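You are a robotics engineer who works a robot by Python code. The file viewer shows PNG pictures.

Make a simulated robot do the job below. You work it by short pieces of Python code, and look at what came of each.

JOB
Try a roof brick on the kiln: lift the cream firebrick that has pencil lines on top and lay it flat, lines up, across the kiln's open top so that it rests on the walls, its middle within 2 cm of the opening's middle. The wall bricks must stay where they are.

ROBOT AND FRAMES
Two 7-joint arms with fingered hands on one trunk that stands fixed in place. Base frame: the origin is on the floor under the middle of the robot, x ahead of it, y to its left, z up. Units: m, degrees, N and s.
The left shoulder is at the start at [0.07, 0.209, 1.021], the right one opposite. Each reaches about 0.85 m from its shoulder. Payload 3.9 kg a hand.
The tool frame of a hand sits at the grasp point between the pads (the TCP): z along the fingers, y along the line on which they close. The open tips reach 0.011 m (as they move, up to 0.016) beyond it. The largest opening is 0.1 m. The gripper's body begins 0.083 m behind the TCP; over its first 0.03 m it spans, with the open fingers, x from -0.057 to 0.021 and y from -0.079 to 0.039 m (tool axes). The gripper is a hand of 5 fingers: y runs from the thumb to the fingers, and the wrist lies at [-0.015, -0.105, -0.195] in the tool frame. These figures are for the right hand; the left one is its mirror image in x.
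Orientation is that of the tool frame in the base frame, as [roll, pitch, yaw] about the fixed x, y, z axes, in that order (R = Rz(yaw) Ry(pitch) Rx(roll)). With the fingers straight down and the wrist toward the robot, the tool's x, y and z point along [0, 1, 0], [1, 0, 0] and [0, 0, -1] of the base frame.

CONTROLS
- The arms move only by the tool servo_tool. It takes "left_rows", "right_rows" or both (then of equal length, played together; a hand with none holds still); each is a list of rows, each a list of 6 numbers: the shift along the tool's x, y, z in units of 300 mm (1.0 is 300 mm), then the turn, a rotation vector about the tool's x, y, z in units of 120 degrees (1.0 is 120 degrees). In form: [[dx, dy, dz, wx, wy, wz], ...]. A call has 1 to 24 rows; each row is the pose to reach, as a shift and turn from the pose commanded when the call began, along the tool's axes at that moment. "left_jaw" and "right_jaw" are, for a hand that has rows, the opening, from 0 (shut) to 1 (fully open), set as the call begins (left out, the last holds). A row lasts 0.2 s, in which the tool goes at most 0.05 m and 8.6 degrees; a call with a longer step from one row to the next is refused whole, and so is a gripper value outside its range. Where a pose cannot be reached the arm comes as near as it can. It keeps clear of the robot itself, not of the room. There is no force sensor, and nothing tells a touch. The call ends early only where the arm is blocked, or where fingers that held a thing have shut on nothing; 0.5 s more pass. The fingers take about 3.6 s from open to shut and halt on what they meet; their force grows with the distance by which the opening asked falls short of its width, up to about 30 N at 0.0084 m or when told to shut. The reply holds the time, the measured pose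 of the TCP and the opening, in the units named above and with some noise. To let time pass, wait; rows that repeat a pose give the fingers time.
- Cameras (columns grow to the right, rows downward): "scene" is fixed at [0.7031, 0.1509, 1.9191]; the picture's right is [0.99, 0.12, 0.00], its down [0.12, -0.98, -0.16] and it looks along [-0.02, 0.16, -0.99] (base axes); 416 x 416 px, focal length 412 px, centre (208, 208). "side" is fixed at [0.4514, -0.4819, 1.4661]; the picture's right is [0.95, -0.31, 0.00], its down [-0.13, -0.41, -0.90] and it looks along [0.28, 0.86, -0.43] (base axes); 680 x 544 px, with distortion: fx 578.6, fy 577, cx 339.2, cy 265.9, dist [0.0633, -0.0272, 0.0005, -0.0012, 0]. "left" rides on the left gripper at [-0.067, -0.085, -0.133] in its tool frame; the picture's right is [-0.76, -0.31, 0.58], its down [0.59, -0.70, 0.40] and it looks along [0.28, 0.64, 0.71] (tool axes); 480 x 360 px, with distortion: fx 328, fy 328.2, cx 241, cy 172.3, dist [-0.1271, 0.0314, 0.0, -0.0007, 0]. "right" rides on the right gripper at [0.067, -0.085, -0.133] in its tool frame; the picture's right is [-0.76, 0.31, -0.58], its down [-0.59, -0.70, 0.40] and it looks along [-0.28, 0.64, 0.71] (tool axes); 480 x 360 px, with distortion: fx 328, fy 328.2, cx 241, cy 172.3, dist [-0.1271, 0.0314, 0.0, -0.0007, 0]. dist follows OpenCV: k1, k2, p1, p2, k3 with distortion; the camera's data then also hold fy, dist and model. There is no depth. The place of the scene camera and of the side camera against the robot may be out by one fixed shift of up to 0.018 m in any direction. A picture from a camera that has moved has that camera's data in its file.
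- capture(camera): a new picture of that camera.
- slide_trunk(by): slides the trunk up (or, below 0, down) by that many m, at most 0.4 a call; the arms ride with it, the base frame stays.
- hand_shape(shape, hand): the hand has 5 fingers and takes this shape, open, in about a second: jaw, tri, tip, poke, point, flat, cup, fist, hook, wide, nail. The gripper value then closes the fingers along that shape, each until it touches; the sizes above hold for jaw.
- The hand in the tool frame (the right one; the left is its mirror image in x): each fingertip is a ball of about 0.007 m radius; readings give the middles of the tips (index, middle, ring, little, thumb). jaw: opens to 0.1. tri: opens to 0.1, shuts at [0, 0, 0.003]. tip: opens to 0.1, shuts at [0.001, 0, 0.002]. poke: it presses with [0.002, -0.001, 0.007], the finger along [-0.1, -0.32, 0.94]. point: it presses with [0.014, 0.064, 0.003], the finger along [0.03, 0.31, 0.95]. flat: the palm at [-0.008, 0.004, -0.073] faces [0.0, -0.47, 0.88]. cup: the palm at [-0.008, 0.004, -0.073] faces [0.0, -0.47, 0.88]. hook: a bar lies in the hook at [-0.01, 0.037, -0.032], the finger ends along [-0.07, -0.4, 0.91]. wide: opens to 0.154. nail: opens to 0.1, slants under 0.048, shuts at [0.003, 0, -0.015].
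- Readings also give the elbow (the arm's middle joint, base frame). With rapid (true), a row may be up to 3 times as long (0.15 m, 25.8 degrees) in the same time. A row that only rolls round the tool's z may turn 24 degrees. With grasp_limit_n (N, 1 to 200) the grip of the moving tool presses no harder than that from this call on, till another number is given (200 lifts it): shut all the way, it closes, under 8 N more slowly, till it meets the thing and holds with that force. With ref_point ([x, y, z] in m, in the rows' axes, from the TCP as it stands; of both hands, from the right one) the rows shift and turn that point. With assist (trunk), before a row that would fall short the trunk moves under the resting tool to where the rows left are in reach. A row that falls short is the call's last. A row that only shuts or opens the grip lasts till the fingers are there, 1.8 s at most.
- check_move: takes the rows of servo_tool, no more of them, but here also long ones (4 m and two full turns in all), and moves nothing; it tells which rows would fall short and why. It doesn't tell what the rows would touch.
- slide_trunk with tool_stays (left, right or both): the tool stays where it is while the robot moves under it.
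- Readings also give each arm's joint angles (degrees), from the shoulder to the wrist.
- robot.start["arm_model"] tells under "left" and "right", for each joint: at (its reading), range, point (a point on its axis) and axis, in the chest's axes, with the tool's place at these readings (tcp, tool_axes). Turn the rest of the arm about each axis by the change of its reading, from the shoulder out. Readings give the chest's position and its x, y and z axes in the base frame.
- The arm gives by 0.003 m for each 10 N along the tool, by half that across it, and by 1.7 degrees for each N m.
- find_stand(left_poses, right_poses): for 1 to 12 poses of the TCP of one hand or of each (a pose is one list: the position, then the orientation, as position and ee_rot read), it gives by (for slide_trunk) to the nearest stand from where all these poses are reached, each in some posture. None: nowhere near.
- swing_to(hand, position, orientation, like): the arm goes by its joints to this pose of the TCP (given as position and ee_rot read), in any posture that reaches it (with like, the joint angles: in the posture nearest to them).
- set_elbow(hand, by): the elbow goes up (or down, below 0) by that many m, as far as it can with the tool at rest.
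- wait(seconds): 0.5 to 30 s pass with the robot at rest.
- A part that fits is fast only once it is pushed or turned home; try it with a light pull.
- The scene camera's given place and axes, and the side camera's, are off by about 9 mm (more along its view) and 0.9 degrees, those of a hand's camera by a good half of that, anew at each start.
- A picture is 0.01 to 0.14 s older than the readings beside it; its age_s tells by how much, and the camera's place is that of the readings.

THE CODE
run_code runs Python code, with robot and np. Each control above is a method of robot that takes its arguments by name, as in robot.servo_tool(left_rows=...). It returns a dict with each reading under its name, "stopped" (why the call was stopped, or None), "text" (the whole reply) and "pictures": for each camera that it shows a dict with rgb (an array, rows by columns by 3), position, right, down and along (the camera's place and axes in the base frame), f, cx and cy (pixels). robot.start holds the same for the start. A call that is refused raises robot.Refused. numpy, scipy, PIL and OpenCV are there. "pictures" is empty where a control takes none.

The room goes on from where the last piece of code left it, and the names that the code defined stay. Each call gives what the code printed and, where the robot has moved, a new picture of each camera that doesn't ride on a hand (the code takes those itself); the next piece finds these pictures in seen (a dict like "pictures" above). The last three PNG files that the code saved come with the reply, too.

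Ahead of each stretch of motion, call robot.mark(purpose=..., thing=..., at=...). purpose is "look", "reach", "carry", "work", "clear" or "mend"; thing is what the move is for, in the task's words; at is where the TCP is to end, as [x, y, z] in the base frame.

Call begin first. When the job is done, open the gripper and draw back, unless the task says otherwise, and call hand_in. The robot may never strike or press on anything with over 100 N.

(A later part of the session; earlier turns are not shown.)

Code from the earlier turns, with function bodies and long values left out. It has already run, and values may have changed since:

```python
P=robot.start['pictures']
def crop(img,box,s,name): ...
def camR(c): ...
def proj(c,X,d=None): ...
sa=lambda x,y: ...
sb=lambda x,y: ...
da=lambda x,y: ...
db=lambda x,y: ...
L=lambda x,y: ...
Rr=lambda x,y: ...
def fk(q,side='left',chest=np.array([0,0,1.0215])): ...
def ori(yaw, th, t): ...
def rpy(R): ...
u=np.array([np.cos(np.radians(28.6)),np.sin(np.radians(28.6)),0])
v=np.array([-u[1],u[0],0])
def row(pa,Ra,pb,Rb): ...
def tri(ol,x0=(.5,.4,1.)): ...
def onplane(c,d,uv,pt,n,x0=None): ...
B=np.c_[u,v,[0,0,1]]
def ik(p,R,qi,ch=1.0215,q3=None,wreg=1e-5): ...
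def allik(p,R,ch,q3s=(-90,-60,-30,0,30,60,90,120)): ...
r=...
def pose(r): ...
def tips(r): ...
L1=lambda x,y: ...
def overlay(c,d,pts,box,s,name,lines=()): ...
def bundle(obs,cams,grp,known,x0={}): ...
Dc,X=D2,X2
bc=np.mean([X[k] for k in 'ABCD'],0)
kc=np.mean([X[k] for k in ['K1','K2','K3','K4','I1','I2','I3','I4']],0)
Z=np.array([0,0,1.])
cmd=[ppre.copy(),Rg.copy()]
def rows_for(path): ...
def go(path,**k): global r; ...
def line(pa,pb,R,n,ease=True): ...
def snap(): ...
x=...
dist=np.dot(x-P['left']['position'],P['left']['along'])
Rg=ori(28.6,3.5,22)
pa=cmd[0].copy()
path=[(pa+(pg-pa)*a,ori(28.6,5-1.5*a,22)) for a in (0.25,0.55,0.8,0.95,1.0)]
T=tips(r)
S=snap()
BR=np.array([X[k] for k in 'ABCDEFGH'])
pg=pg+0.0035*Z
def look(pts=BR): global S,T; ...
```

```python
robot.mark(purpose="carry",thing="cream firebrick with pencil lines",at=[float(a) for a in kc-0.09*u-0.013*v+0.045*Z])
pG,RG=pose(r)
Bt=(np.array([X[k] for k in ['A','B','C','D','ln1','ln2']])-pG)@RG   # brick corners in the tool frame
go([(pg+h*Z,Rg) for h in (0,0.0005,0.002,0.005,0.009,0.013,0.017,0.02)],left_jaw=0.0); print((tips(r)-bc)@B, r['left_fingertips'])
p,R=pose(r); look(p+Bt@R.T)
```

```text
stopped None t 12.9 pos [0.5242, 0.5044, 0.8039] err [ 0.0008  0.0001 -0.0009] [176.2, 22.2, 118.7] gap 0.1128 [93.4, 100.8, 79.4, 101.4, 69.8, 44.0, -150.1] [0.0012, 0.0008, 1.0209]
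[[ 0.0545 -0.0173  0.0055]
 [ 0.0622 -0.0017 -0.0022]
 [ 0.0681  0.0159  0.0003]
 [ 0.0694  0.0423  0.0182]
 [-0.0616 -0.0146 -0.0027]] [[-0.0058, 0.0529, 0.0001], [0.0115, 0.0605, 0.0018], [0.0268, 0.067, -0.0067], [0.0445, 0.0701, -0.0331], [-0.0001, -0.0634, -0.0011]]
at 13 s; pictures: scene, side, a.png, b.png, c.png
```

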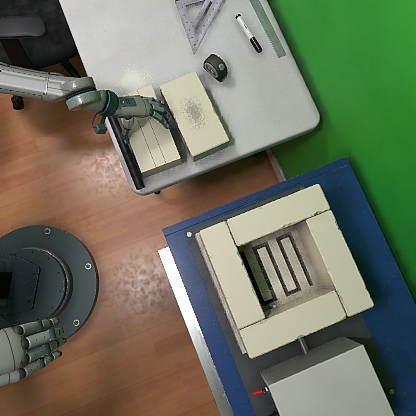

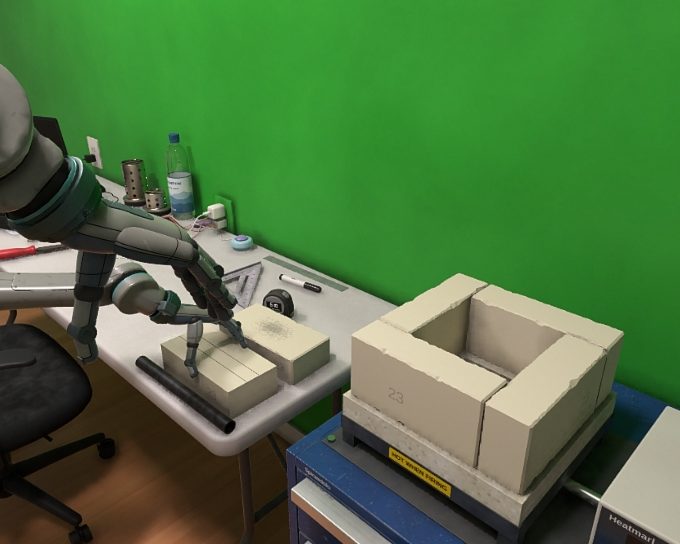

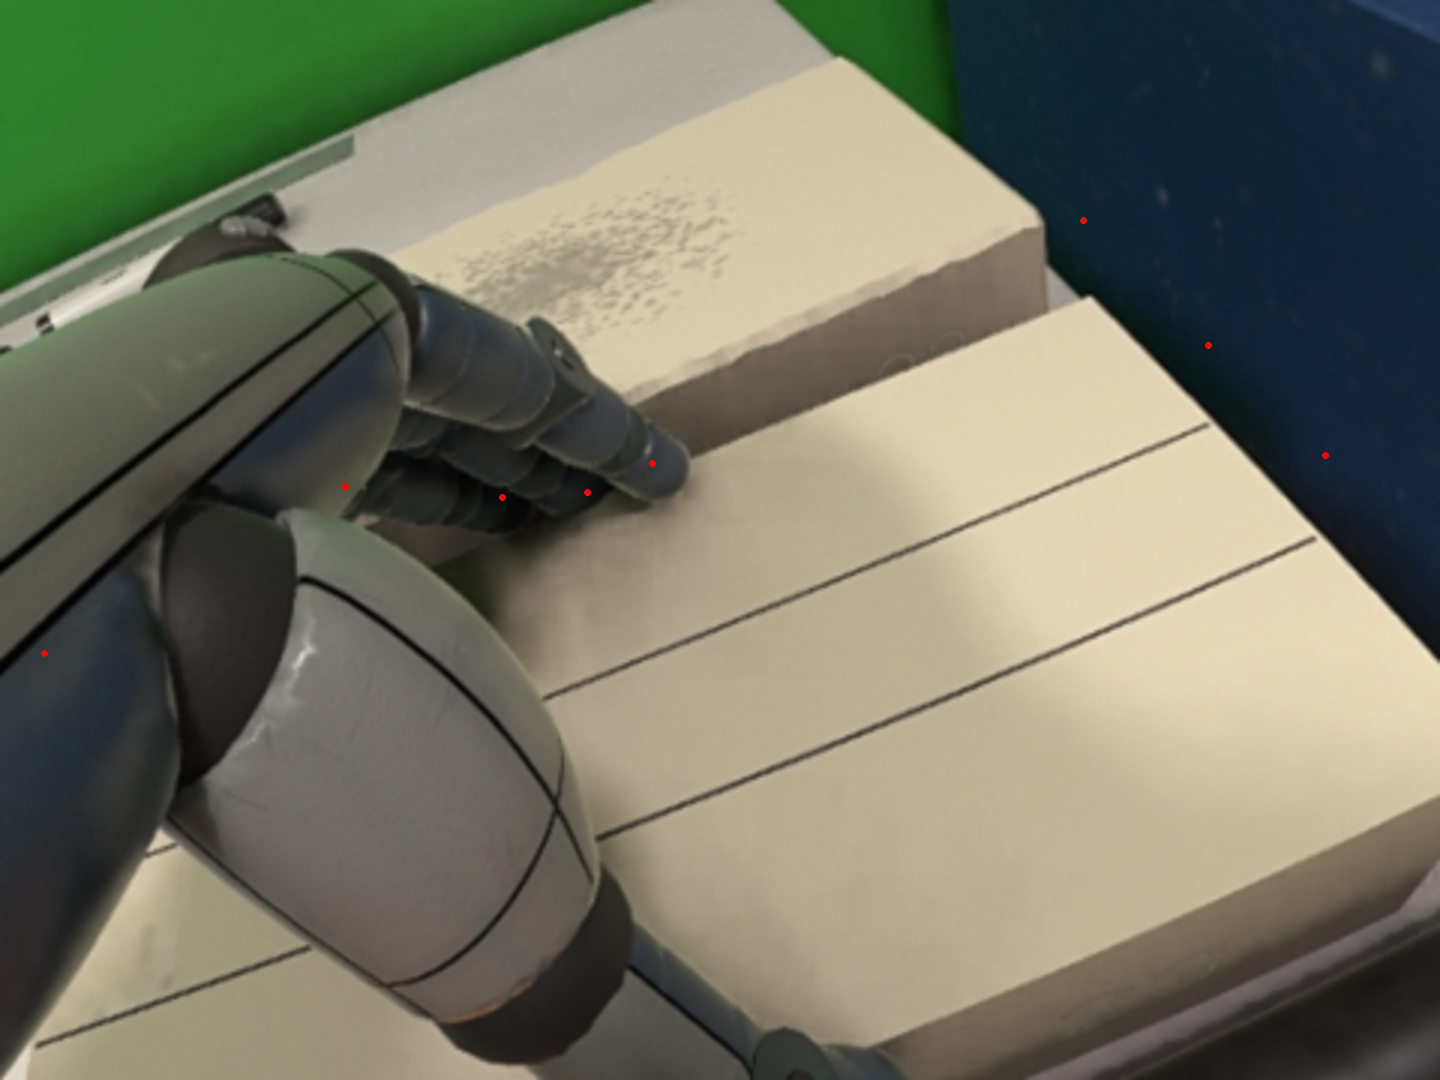

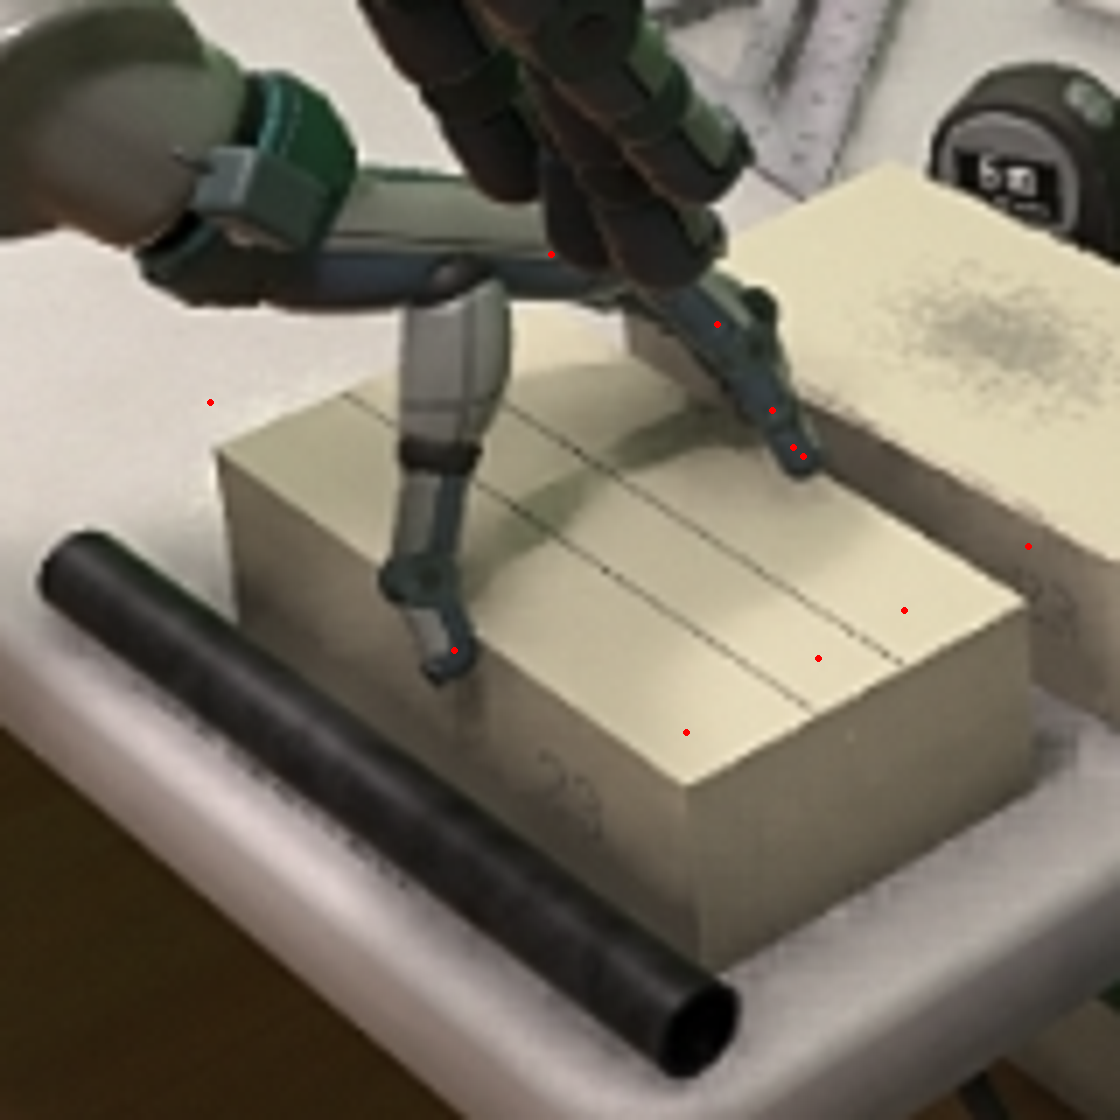

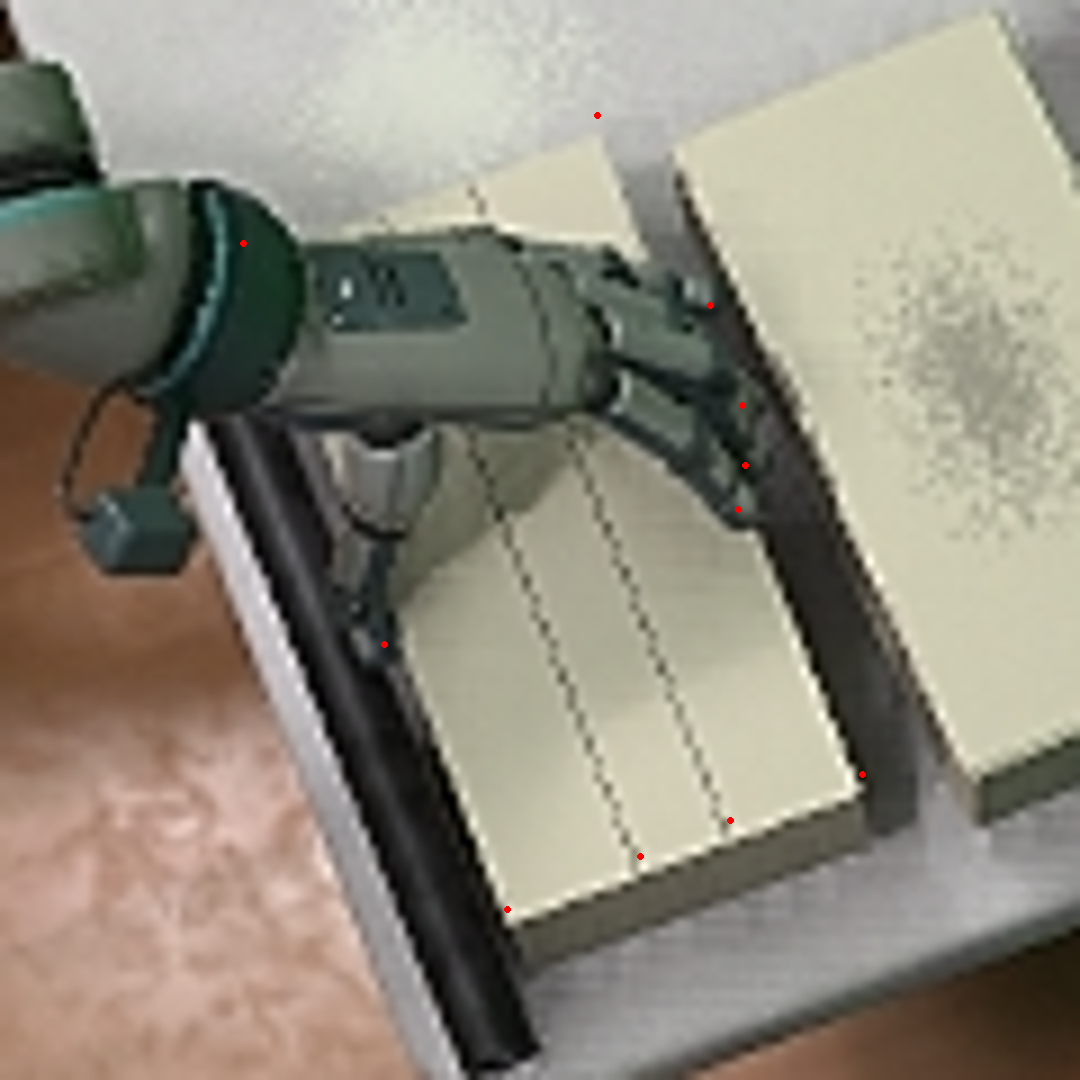

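```python
Rg2=ori(23.5,1,16); pg2=bc-0.0005*u-0.003*v-0.0145*Z
robot.mark(purpose="mend",thing="cream firebrick with pencil lines",at=[float(a) for a in pg2])
go([(cmd[0].copy(),Rg)],left_jaw=0.83); print((tips(r)-bc)@B, r['left_fingertips'])
print('planned',(pg2+np.array(r['left_fingertips'])@Rg2.T-bc)@B)
look()
```

```text
stopped None t 14.1 pos [0.5243, 0.5049, 0.8047] err [ 0.0009  0.0006 -0.0001] [176.5, 22.2, 118.7] gap 0.1273 [93.4, 100.7, 79.6, 101.2, 69.9, 44.5, -150.3] [0.001, 0.0005, 1.0209]
[[ 0.0702 -0.013   0.0152]
 [ 0.0726  0.0013  0.0051]
 [ 0.0719  0.0163  0.0019]
 [ 0.0686  0.0414  0.0178]
 [-0.0682 -0.0124  0.0007]] [[-0.0056, 0.0688, -0.0089], [0.0114, 0.071, -0.0048], [0.0265, 0.0705, -0.0076], [0.0438, 0.0687, -0.032], [0.0006, -0.0701, -0.0043]]
planned [[ 0.0676 -0.0117 -0.0032]
 [ 0.0712  0.0033 -0.0118]
 [ 0.0721  0.0185 -0.0133]
 [ 0.0719  0.042   0.0053]
 [-0.0703  0.0047 -0.0117]]
at 14 s; pictures: scene, side, a.png, b.png, c.png
```

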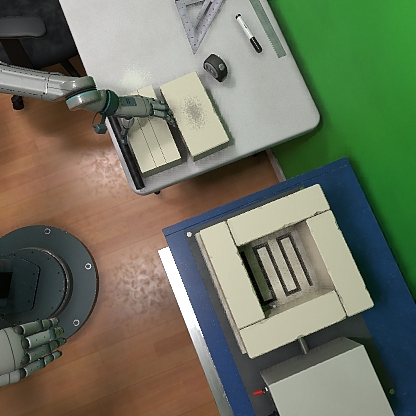

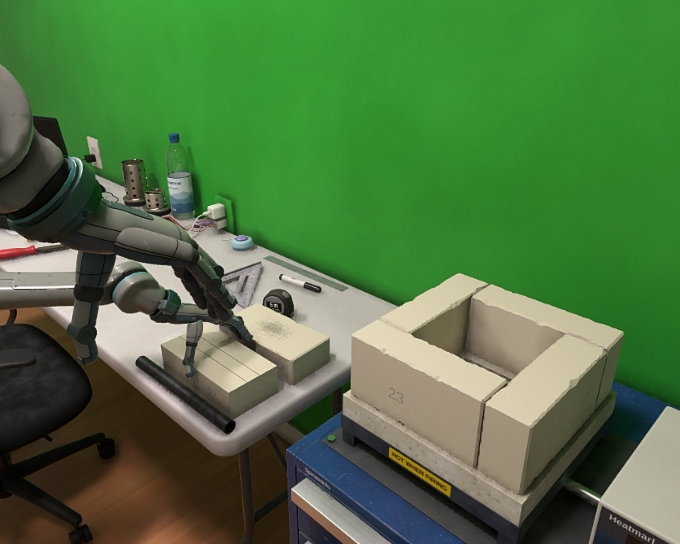

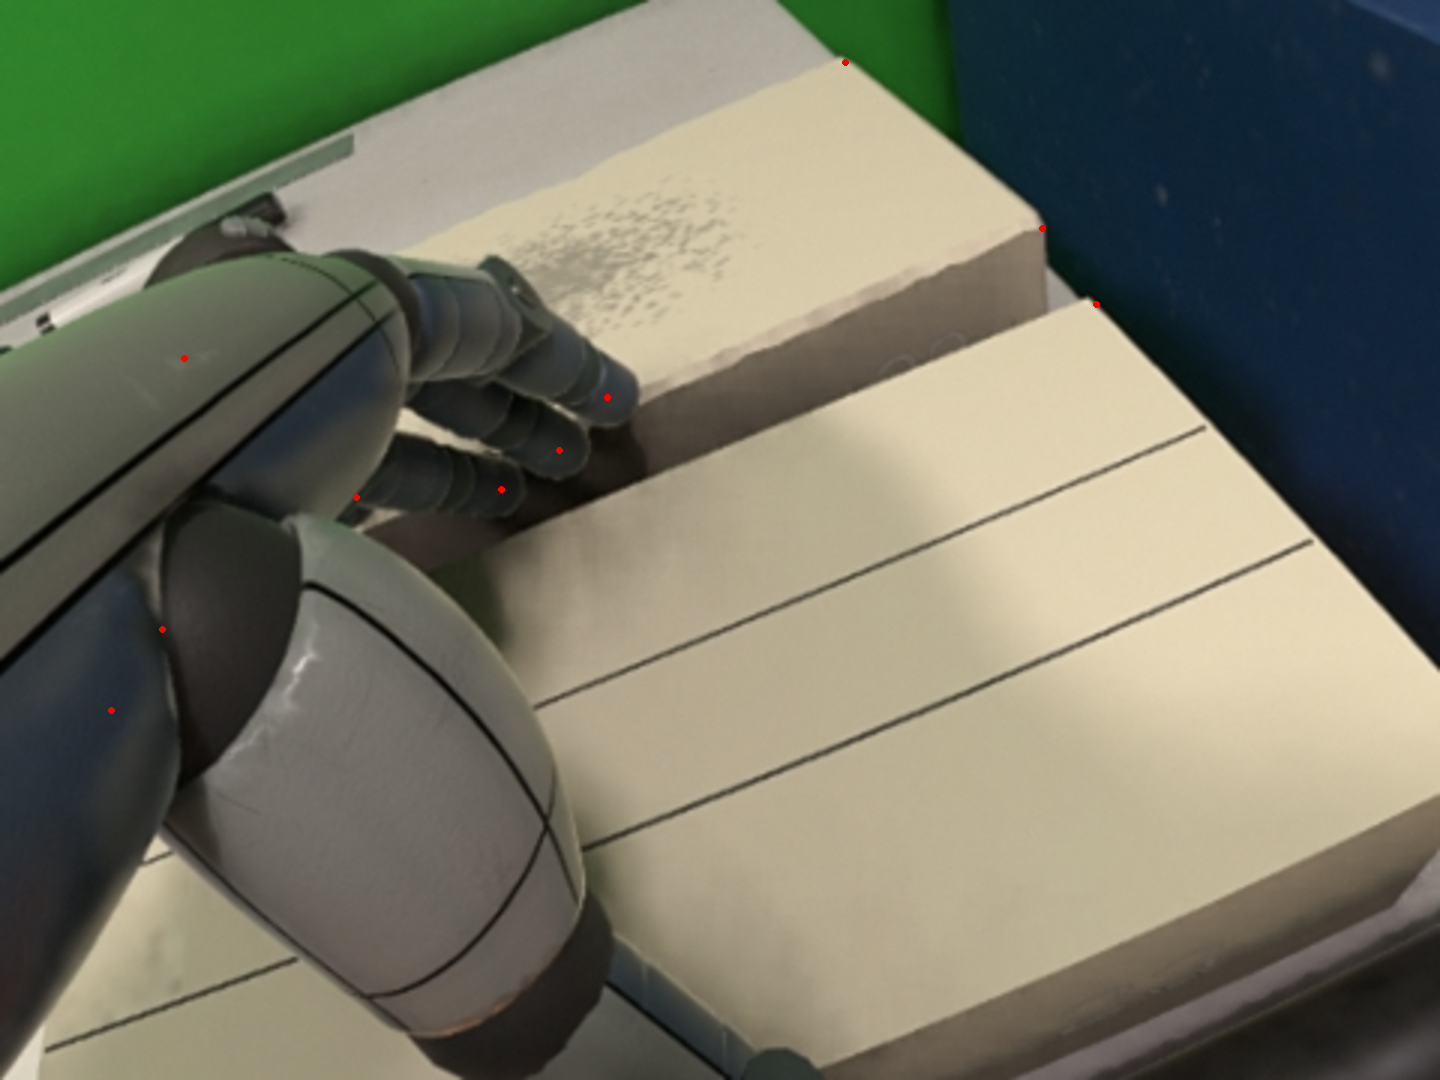

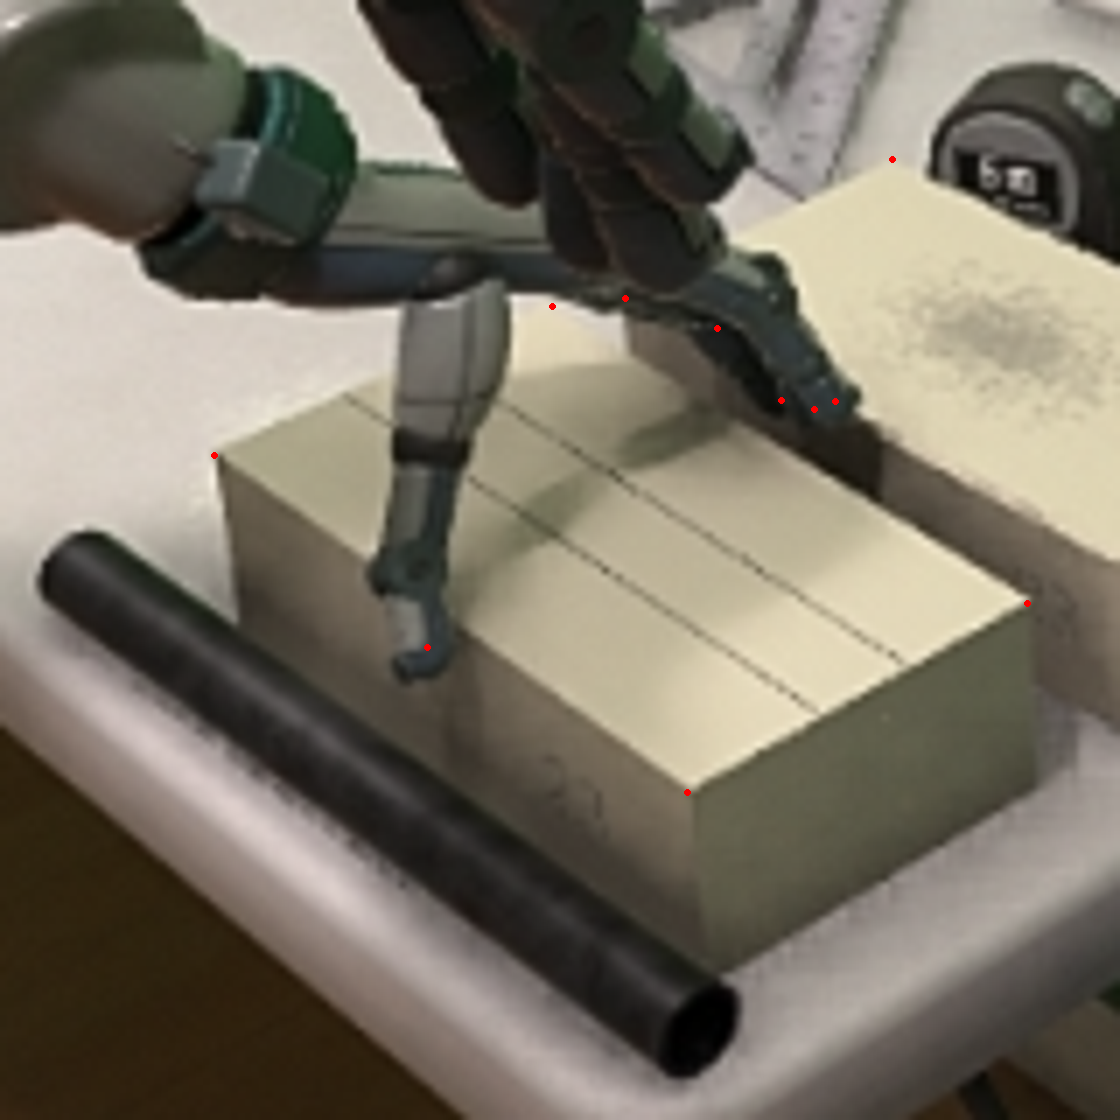

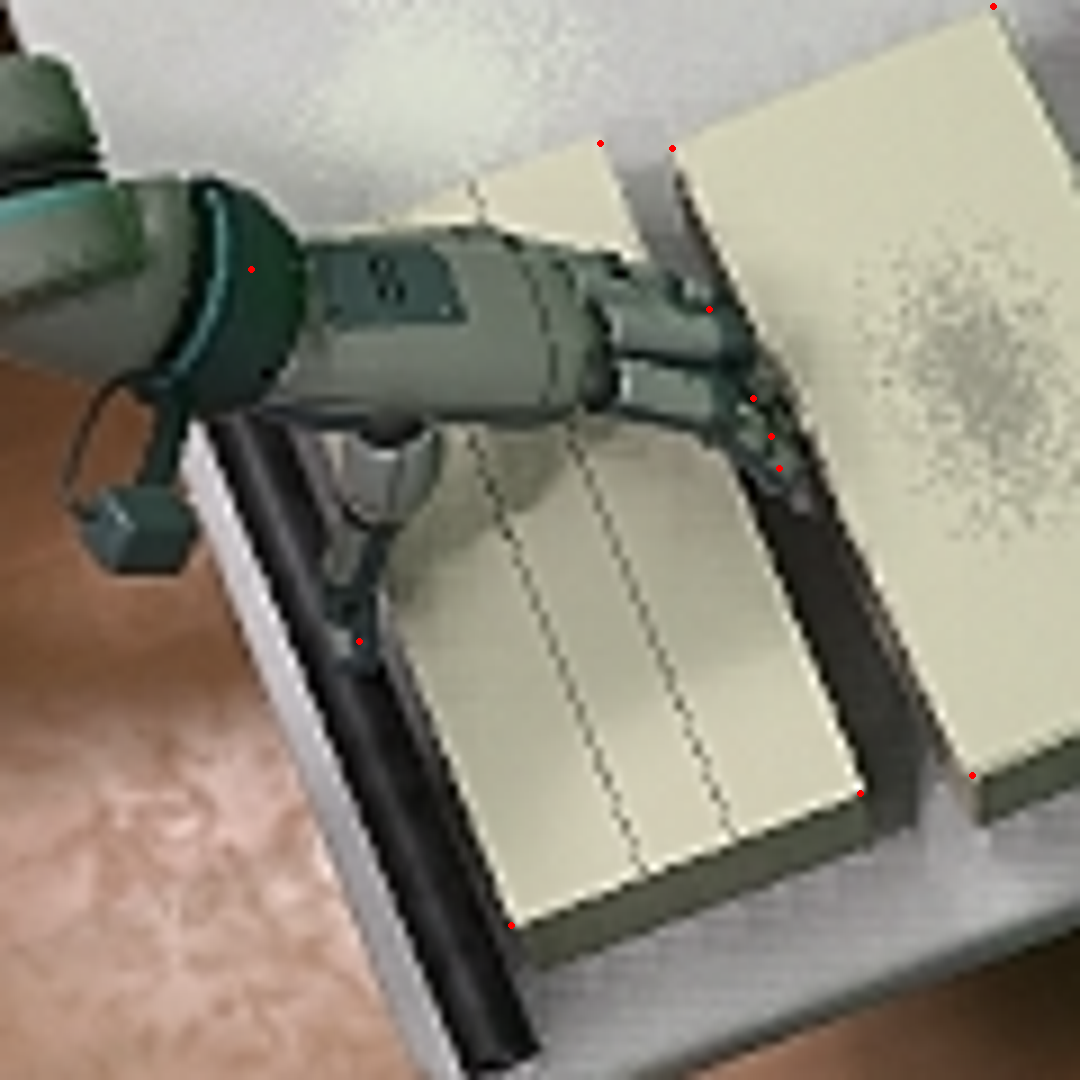

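```python
pg2=bc+0.0000*u-0.002*v-0.015*Z
pa=cmd[0].copy()
go([(pa+(pg2-pa)*b,ori(28.6-5.1*a,3.5-2.5*a,22-6*a)) for a,b in ((0.25,0.1),(0.6,0.35),(0.9,0.65),(1,0.9),(1,1))]); print((tips(r)-bc)@B)
go([(pg2,Rg2)],left_jaw=0.0); print((tips(r)-bc)@B, r['left_fingertips'])
look()
```

```text
stopped None t 15.4 pos [0.5163, 0.5134, 0.7883] err [-0.001  -0.0001 -0.0005] [178.7, 15.9, 113.6] gap 0.1285 [92.8, 98.5, 79.5, 97.9, 72.0, 48.4, -162.0] [0.001, 0.0005, 1.0209]
[[ 0.0672 -0.0101 -0.0039]
 [ 0.0708  0.0049 -0.0124]
 [ 0.0716  0.0202 -0.0139]
 [ 0.0685  0.0435  0.0039]
 [-0.0737  0.0053 -0.0129]]
stopped None t 16.9 pos [0.5171, 0.5135, 0.79] err [-0.0002  0.      0.0012] [178.5, 15.9, 113.3] gap 0.1158 [92.8, 98.6, 79.6, 97.8, 72.3, 48.3, -162.6] [0.0008, 0.0005, 1.0209]
[[ 0.0623 -0.0123 -0.0055]
 [ 0.0615  0.0031 -0.016 ]
 [ 0.0669  0.02   -0.0149]
 [ 0.0624  0.0406 -0.0005]
 [-0.0625  0.0022 -0.0152]] [[-0.0067, 0.0633, -0.005], [0.0108, 0.0609, 0.0008], [0.0272, 0.0649, -0.0049], [0.0426, 0.059, -0.0244], [-0.0012, -0.0625, 0.0002]]
at 17 s; pictures: scene, side, a.png, b.png, c.png
```

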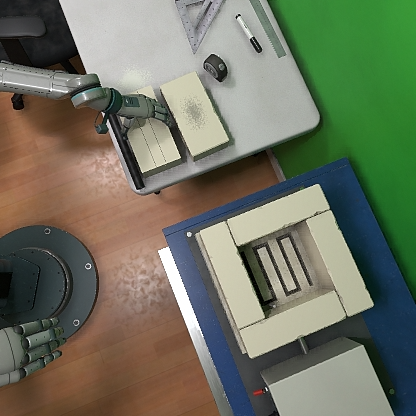

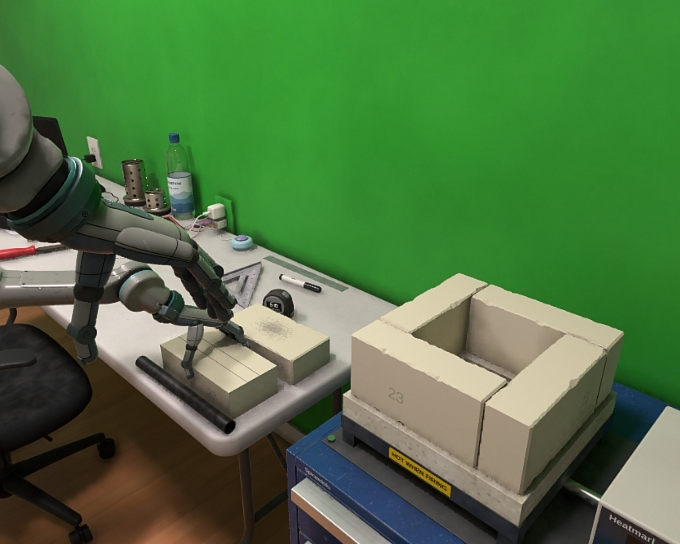

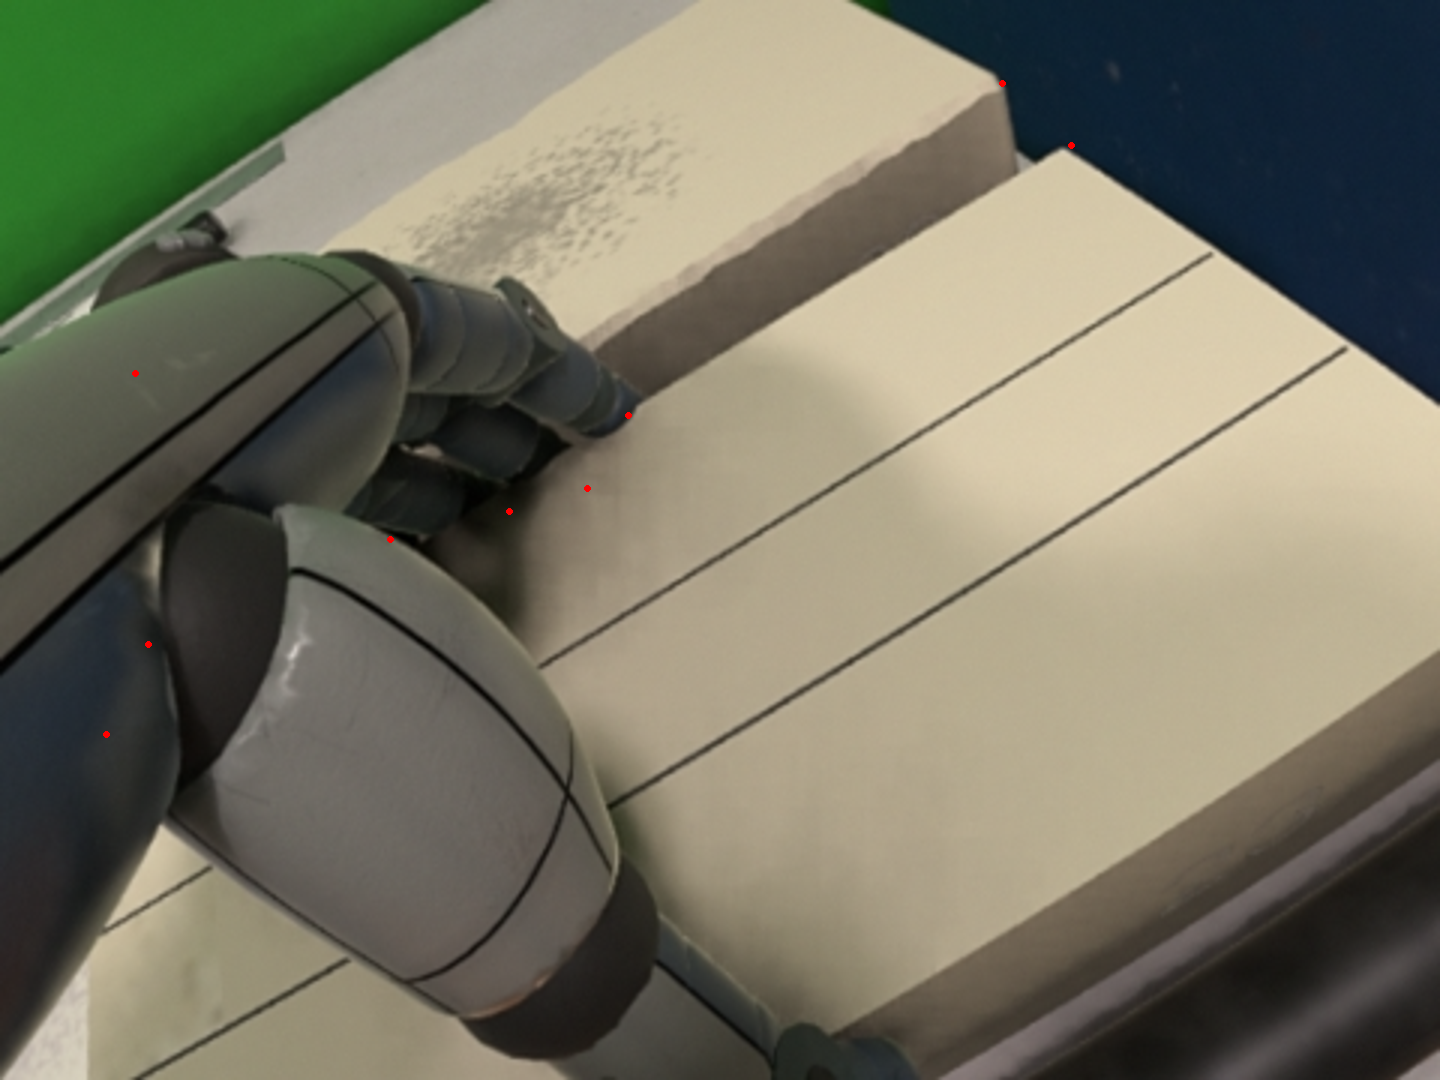

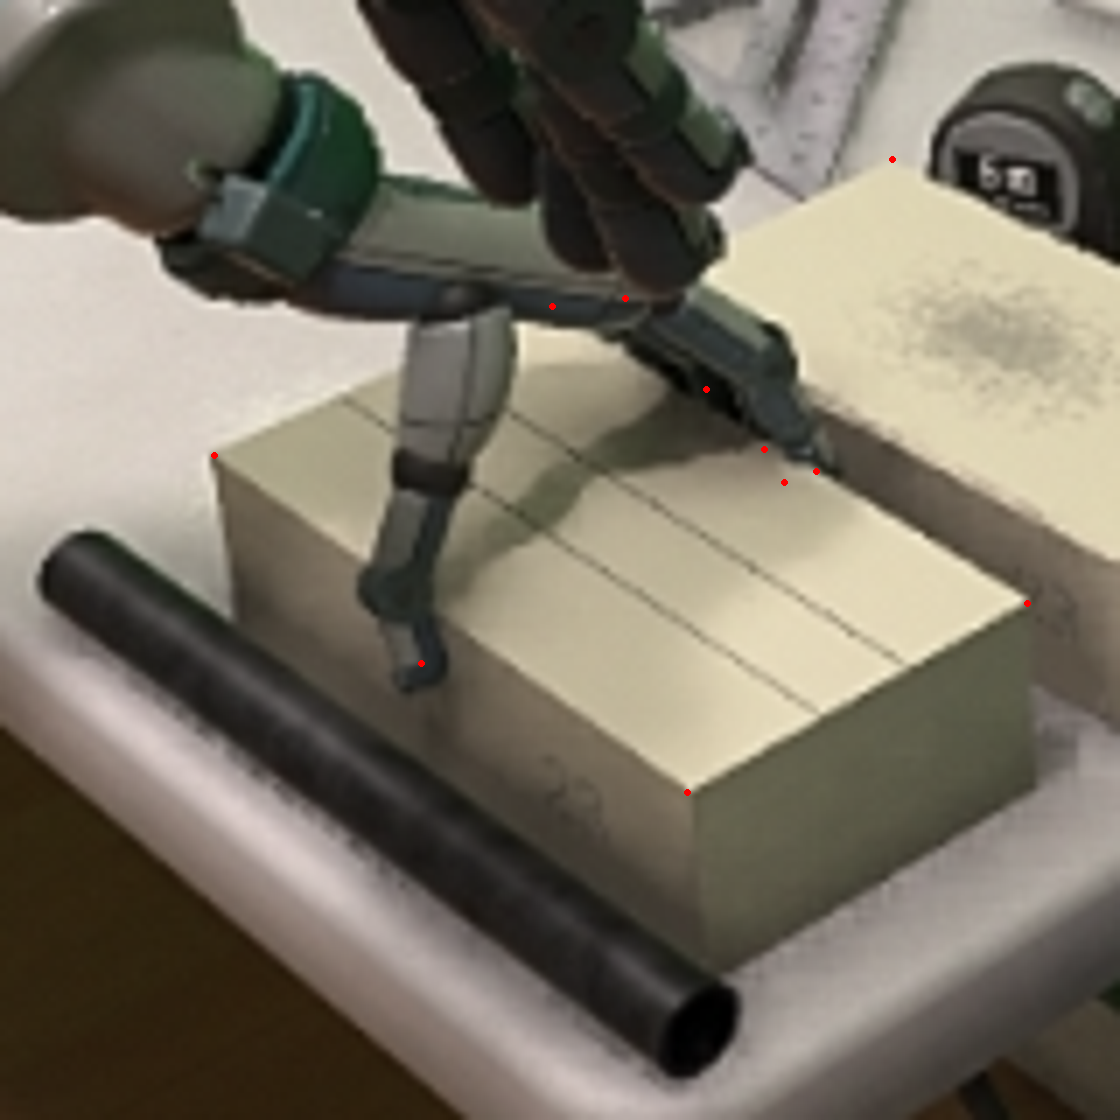

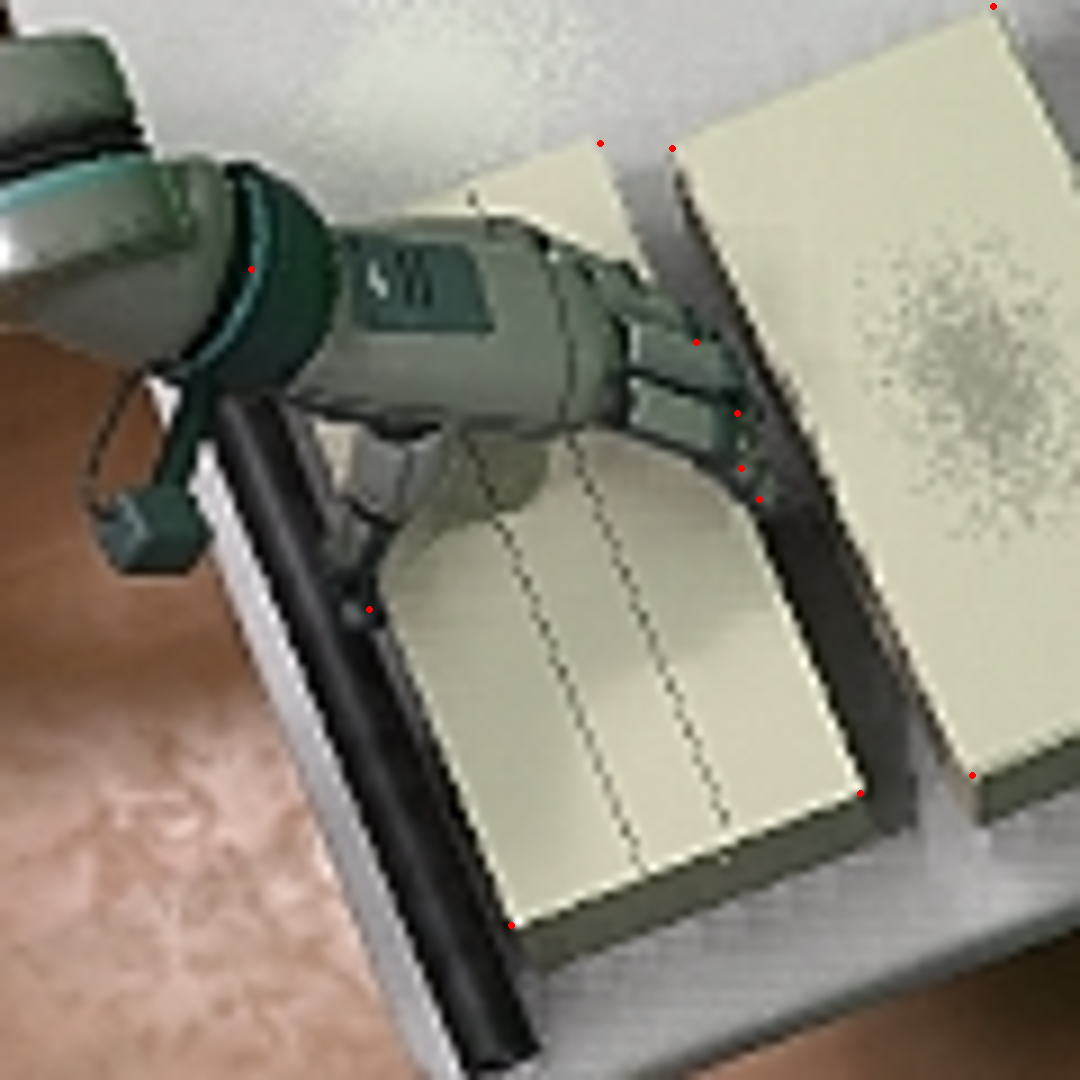

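```python
robot.mark(purpose="carry",thing="cream firebrick with pencil lines",at=[float(a) for a in kc-0.1*u-0.002*v+0.05*Z])
pG,RG=pose(r); SG=S
Bt=(np.array([X[k] for k in ['A','B','C','D','ln1','ln2']])-pG)@RG
go([(pg2+h*Z,Rg2) for h in (0.001,0.003,0.006,0.009,0.012,0.015)]); print((tips(r)-bc)@B, r['left_fingertips'])
p,R=pose(r); look(p+Bt@R.T)
```

```text
stopped None t 19.4 pos [0.5178, 0.5128, 0.8027] err [ 0.0005 -0.0007 -0.0011] [179.1, 15.9, 113.5] gap 0.1117 [93.9, 98.6, 81.0, 97.9, 71.8, 51.9, -163.9] [0.0012, 0.0018, 1.0212]
[[ 0.0627 -0.0132  0.0065]
 [ 0.0617  0.0021 -0.0039]
 [ 0.0671  0.0194 -0.0028]
 [ 0.0622  0.0401  0.0109]
 [-0.0623  0.0024 -0.0028]] [[-0.0067, 0.0633, -0.005], [0.0108, 0.0609, 0.0008], [0.0275, 0.0648, -0.005], [0.0432, 0.0584, -0.0238], [0.0001, -0.0627, 0.0008]]
at 19 s; pictures: scene, side, a.png, b.png, c.png
```

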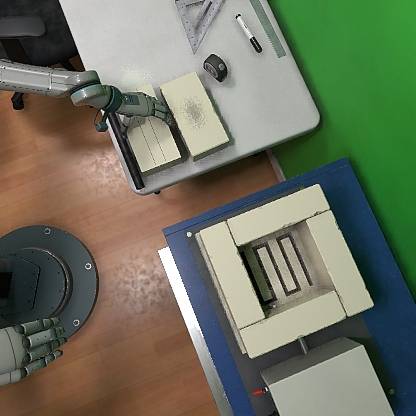

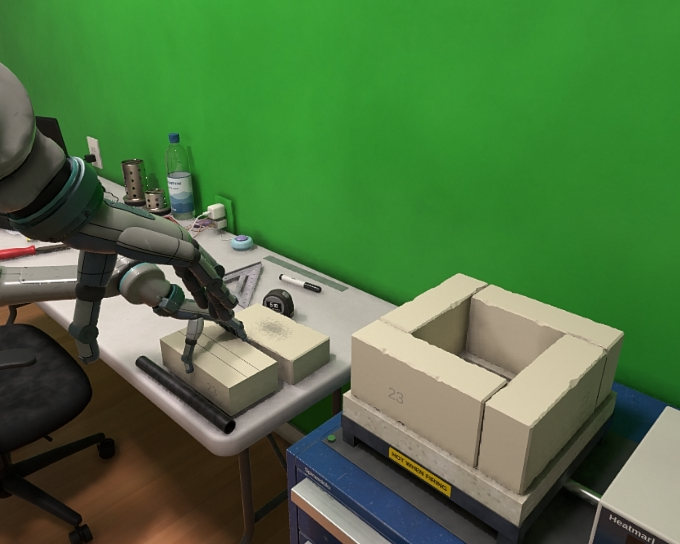

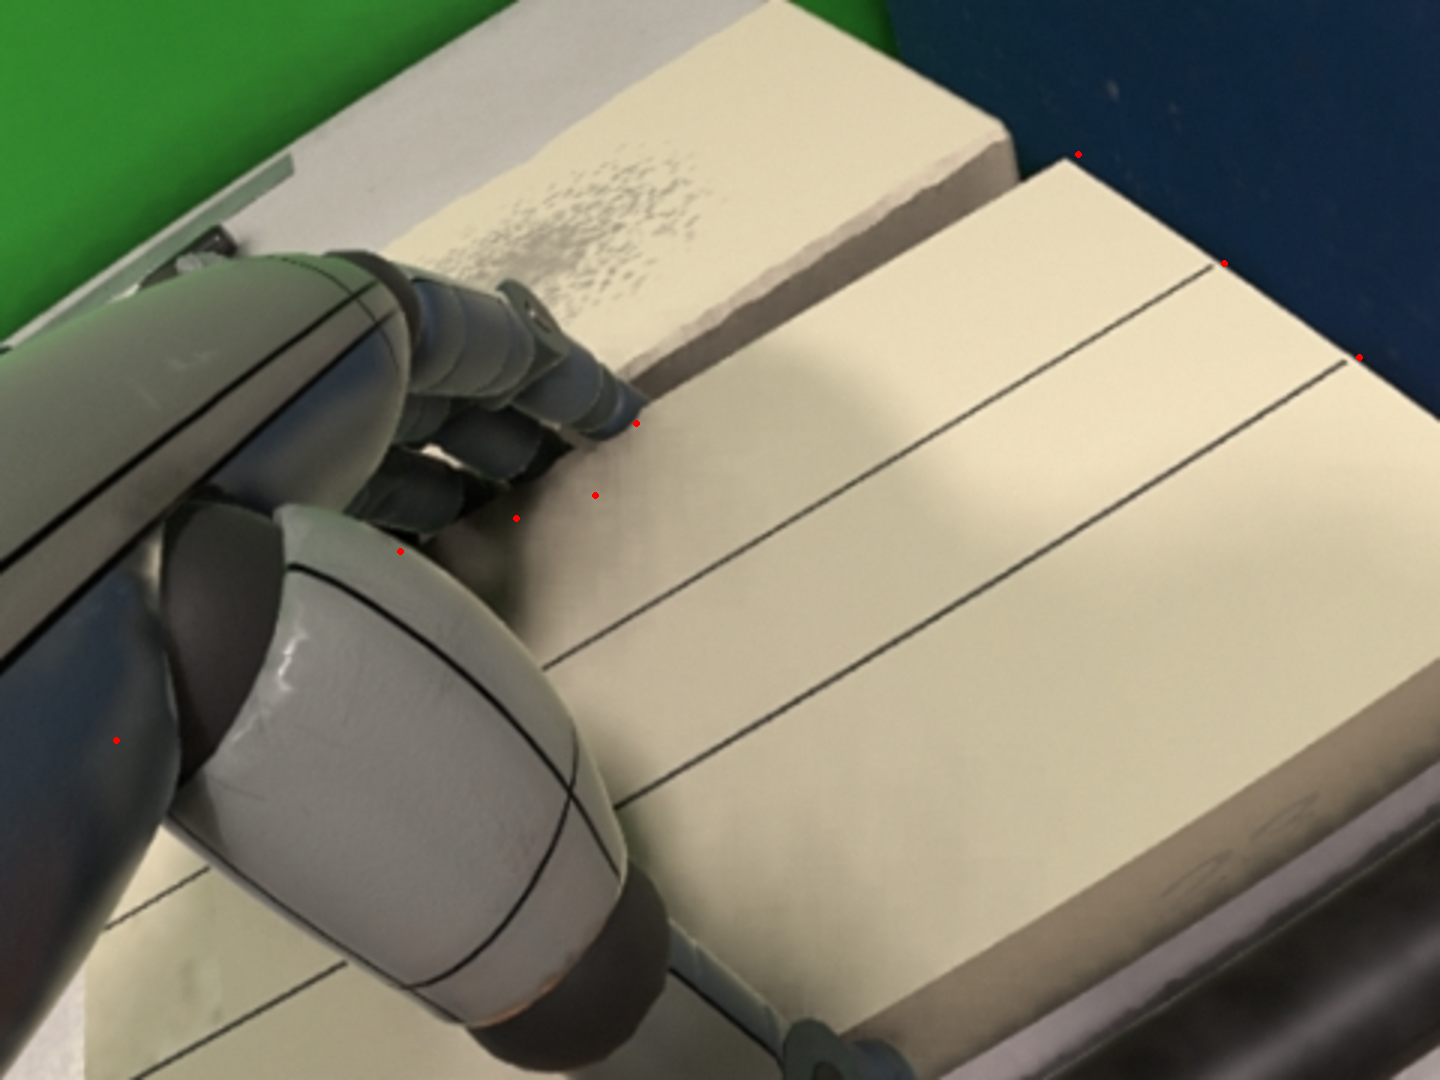

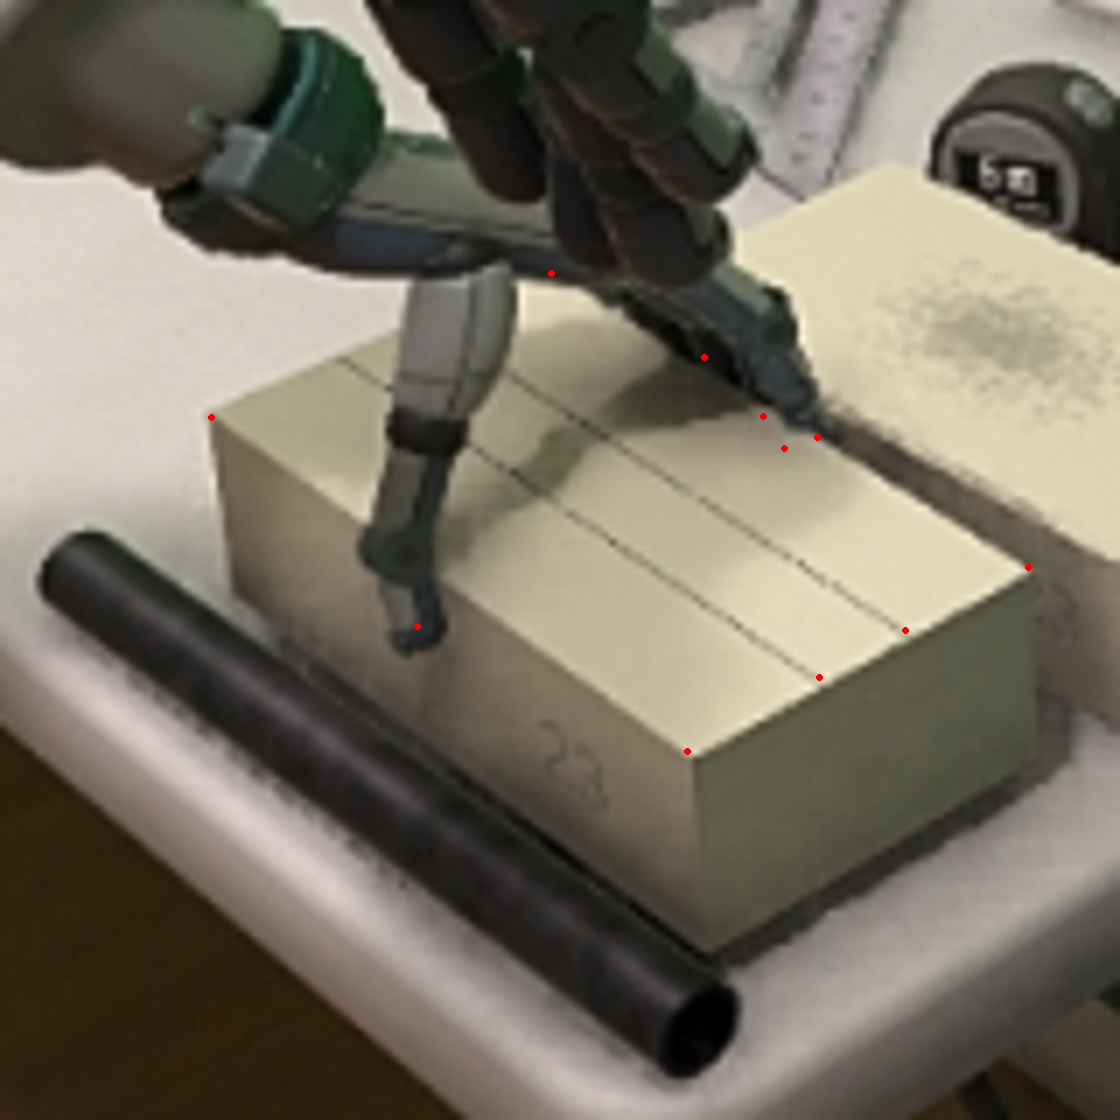

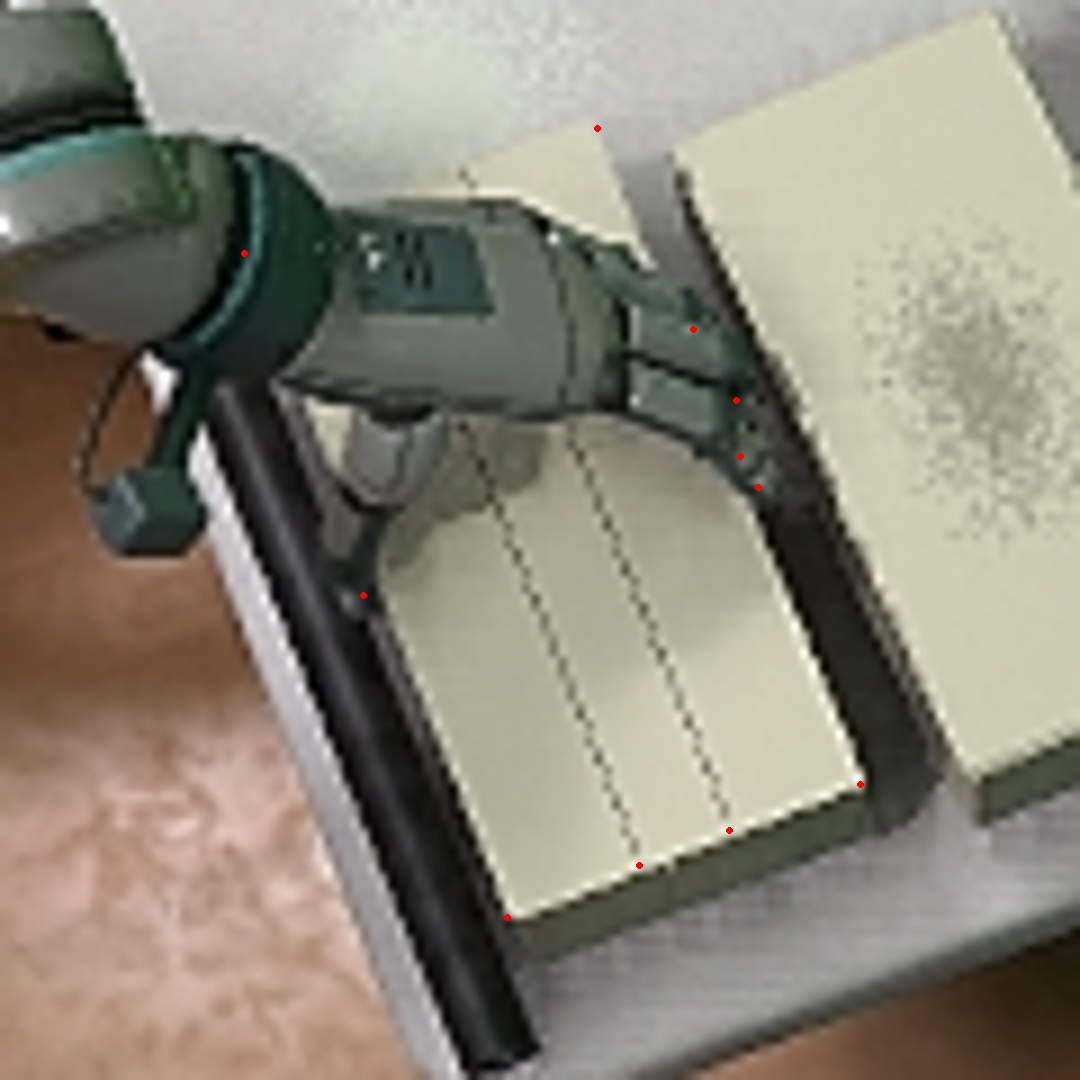

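```python
z0=r['chest position'][2]
r=robot.slide_trunk(by=0.172); print(r['text'])
cmd[0]=cmd[0]+0.172*Z
print(np.array(r['left_position'])-cmd[0])
def look2(pts,sb=(130,180,650,520),cb=(85,50,385,370)):
    global S,T
    T=tips(r); S=snap()
    overlay(S['left'],Dc['left'],np.r_[T,pts],(0,0,480,360),3,'a.png')
    overlay(S['side'],Dc['side'],np.r_[T,pts],sb,max(2,1300//(sb[2]-sb[0])),'b.png')
    overlay(S['scene'],Dc['scene'],np.r_[T,pts],cb,max(2,1200//(cb[2]-cb[0])),'c.png')
p,R=pose(r); look2(p+Bt@R.T)
```

```text
time: 22.0
left_position: [0.5173, 0.5124, 0.9752]
left_ee_rot: [179.3, 15.9, 113.6]
left_finger_gap: 0.103
left_shape: wide
left_fingertips: [[-0.0079, 0.05, 0.0005], [0.0132, 0.0653, 0.0022], [0.0278, 0.0647, -0.004], [0.0431, 0.051, -0.019], [-0.0026, -0.0567, 0.0034]]
left_joint angles: [89.9, 98.7, 84.6, 98.1, 72.5, 51.3, -163.6]
left_elbow: [0.0551, 0.4968, 1.1906]
right_position: [0.4343, 0.0006, 1.359]
right_ee_rot: [-179.8, 0.0, 115.9]
right_finger_gap: 0.1
right_shape: jaw
right_fingertips: [[0.006, 0.055, -0.0001], [-0.0109, 0.0571, 0.0042], [-0.0277, 0.0574, 0.0005], [-0.0424, 0.0535, -0.0202], [0.0, -0.0578, 0.0035]]
right_joint angles: [142.2, 32.1, 90.7, 92.1, 80.5, 104.1, -172.0]
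right_elbow: [0.2293, -0.3371, 1.3996]
trunk travel left (down, up): [-0.835, 0.005]
chest position: [0.0013, 0.0006, 1.1936]
chest axes: [[1.0, 0.0, -0.0012], [0.0, 1.0, -0.0011], [0.0012, 0.0011, 1.0]]
[ 0.     -0.0011 -0.0006]
at 22 s; pictures: scene, side, a.png, b.png, c.png
```

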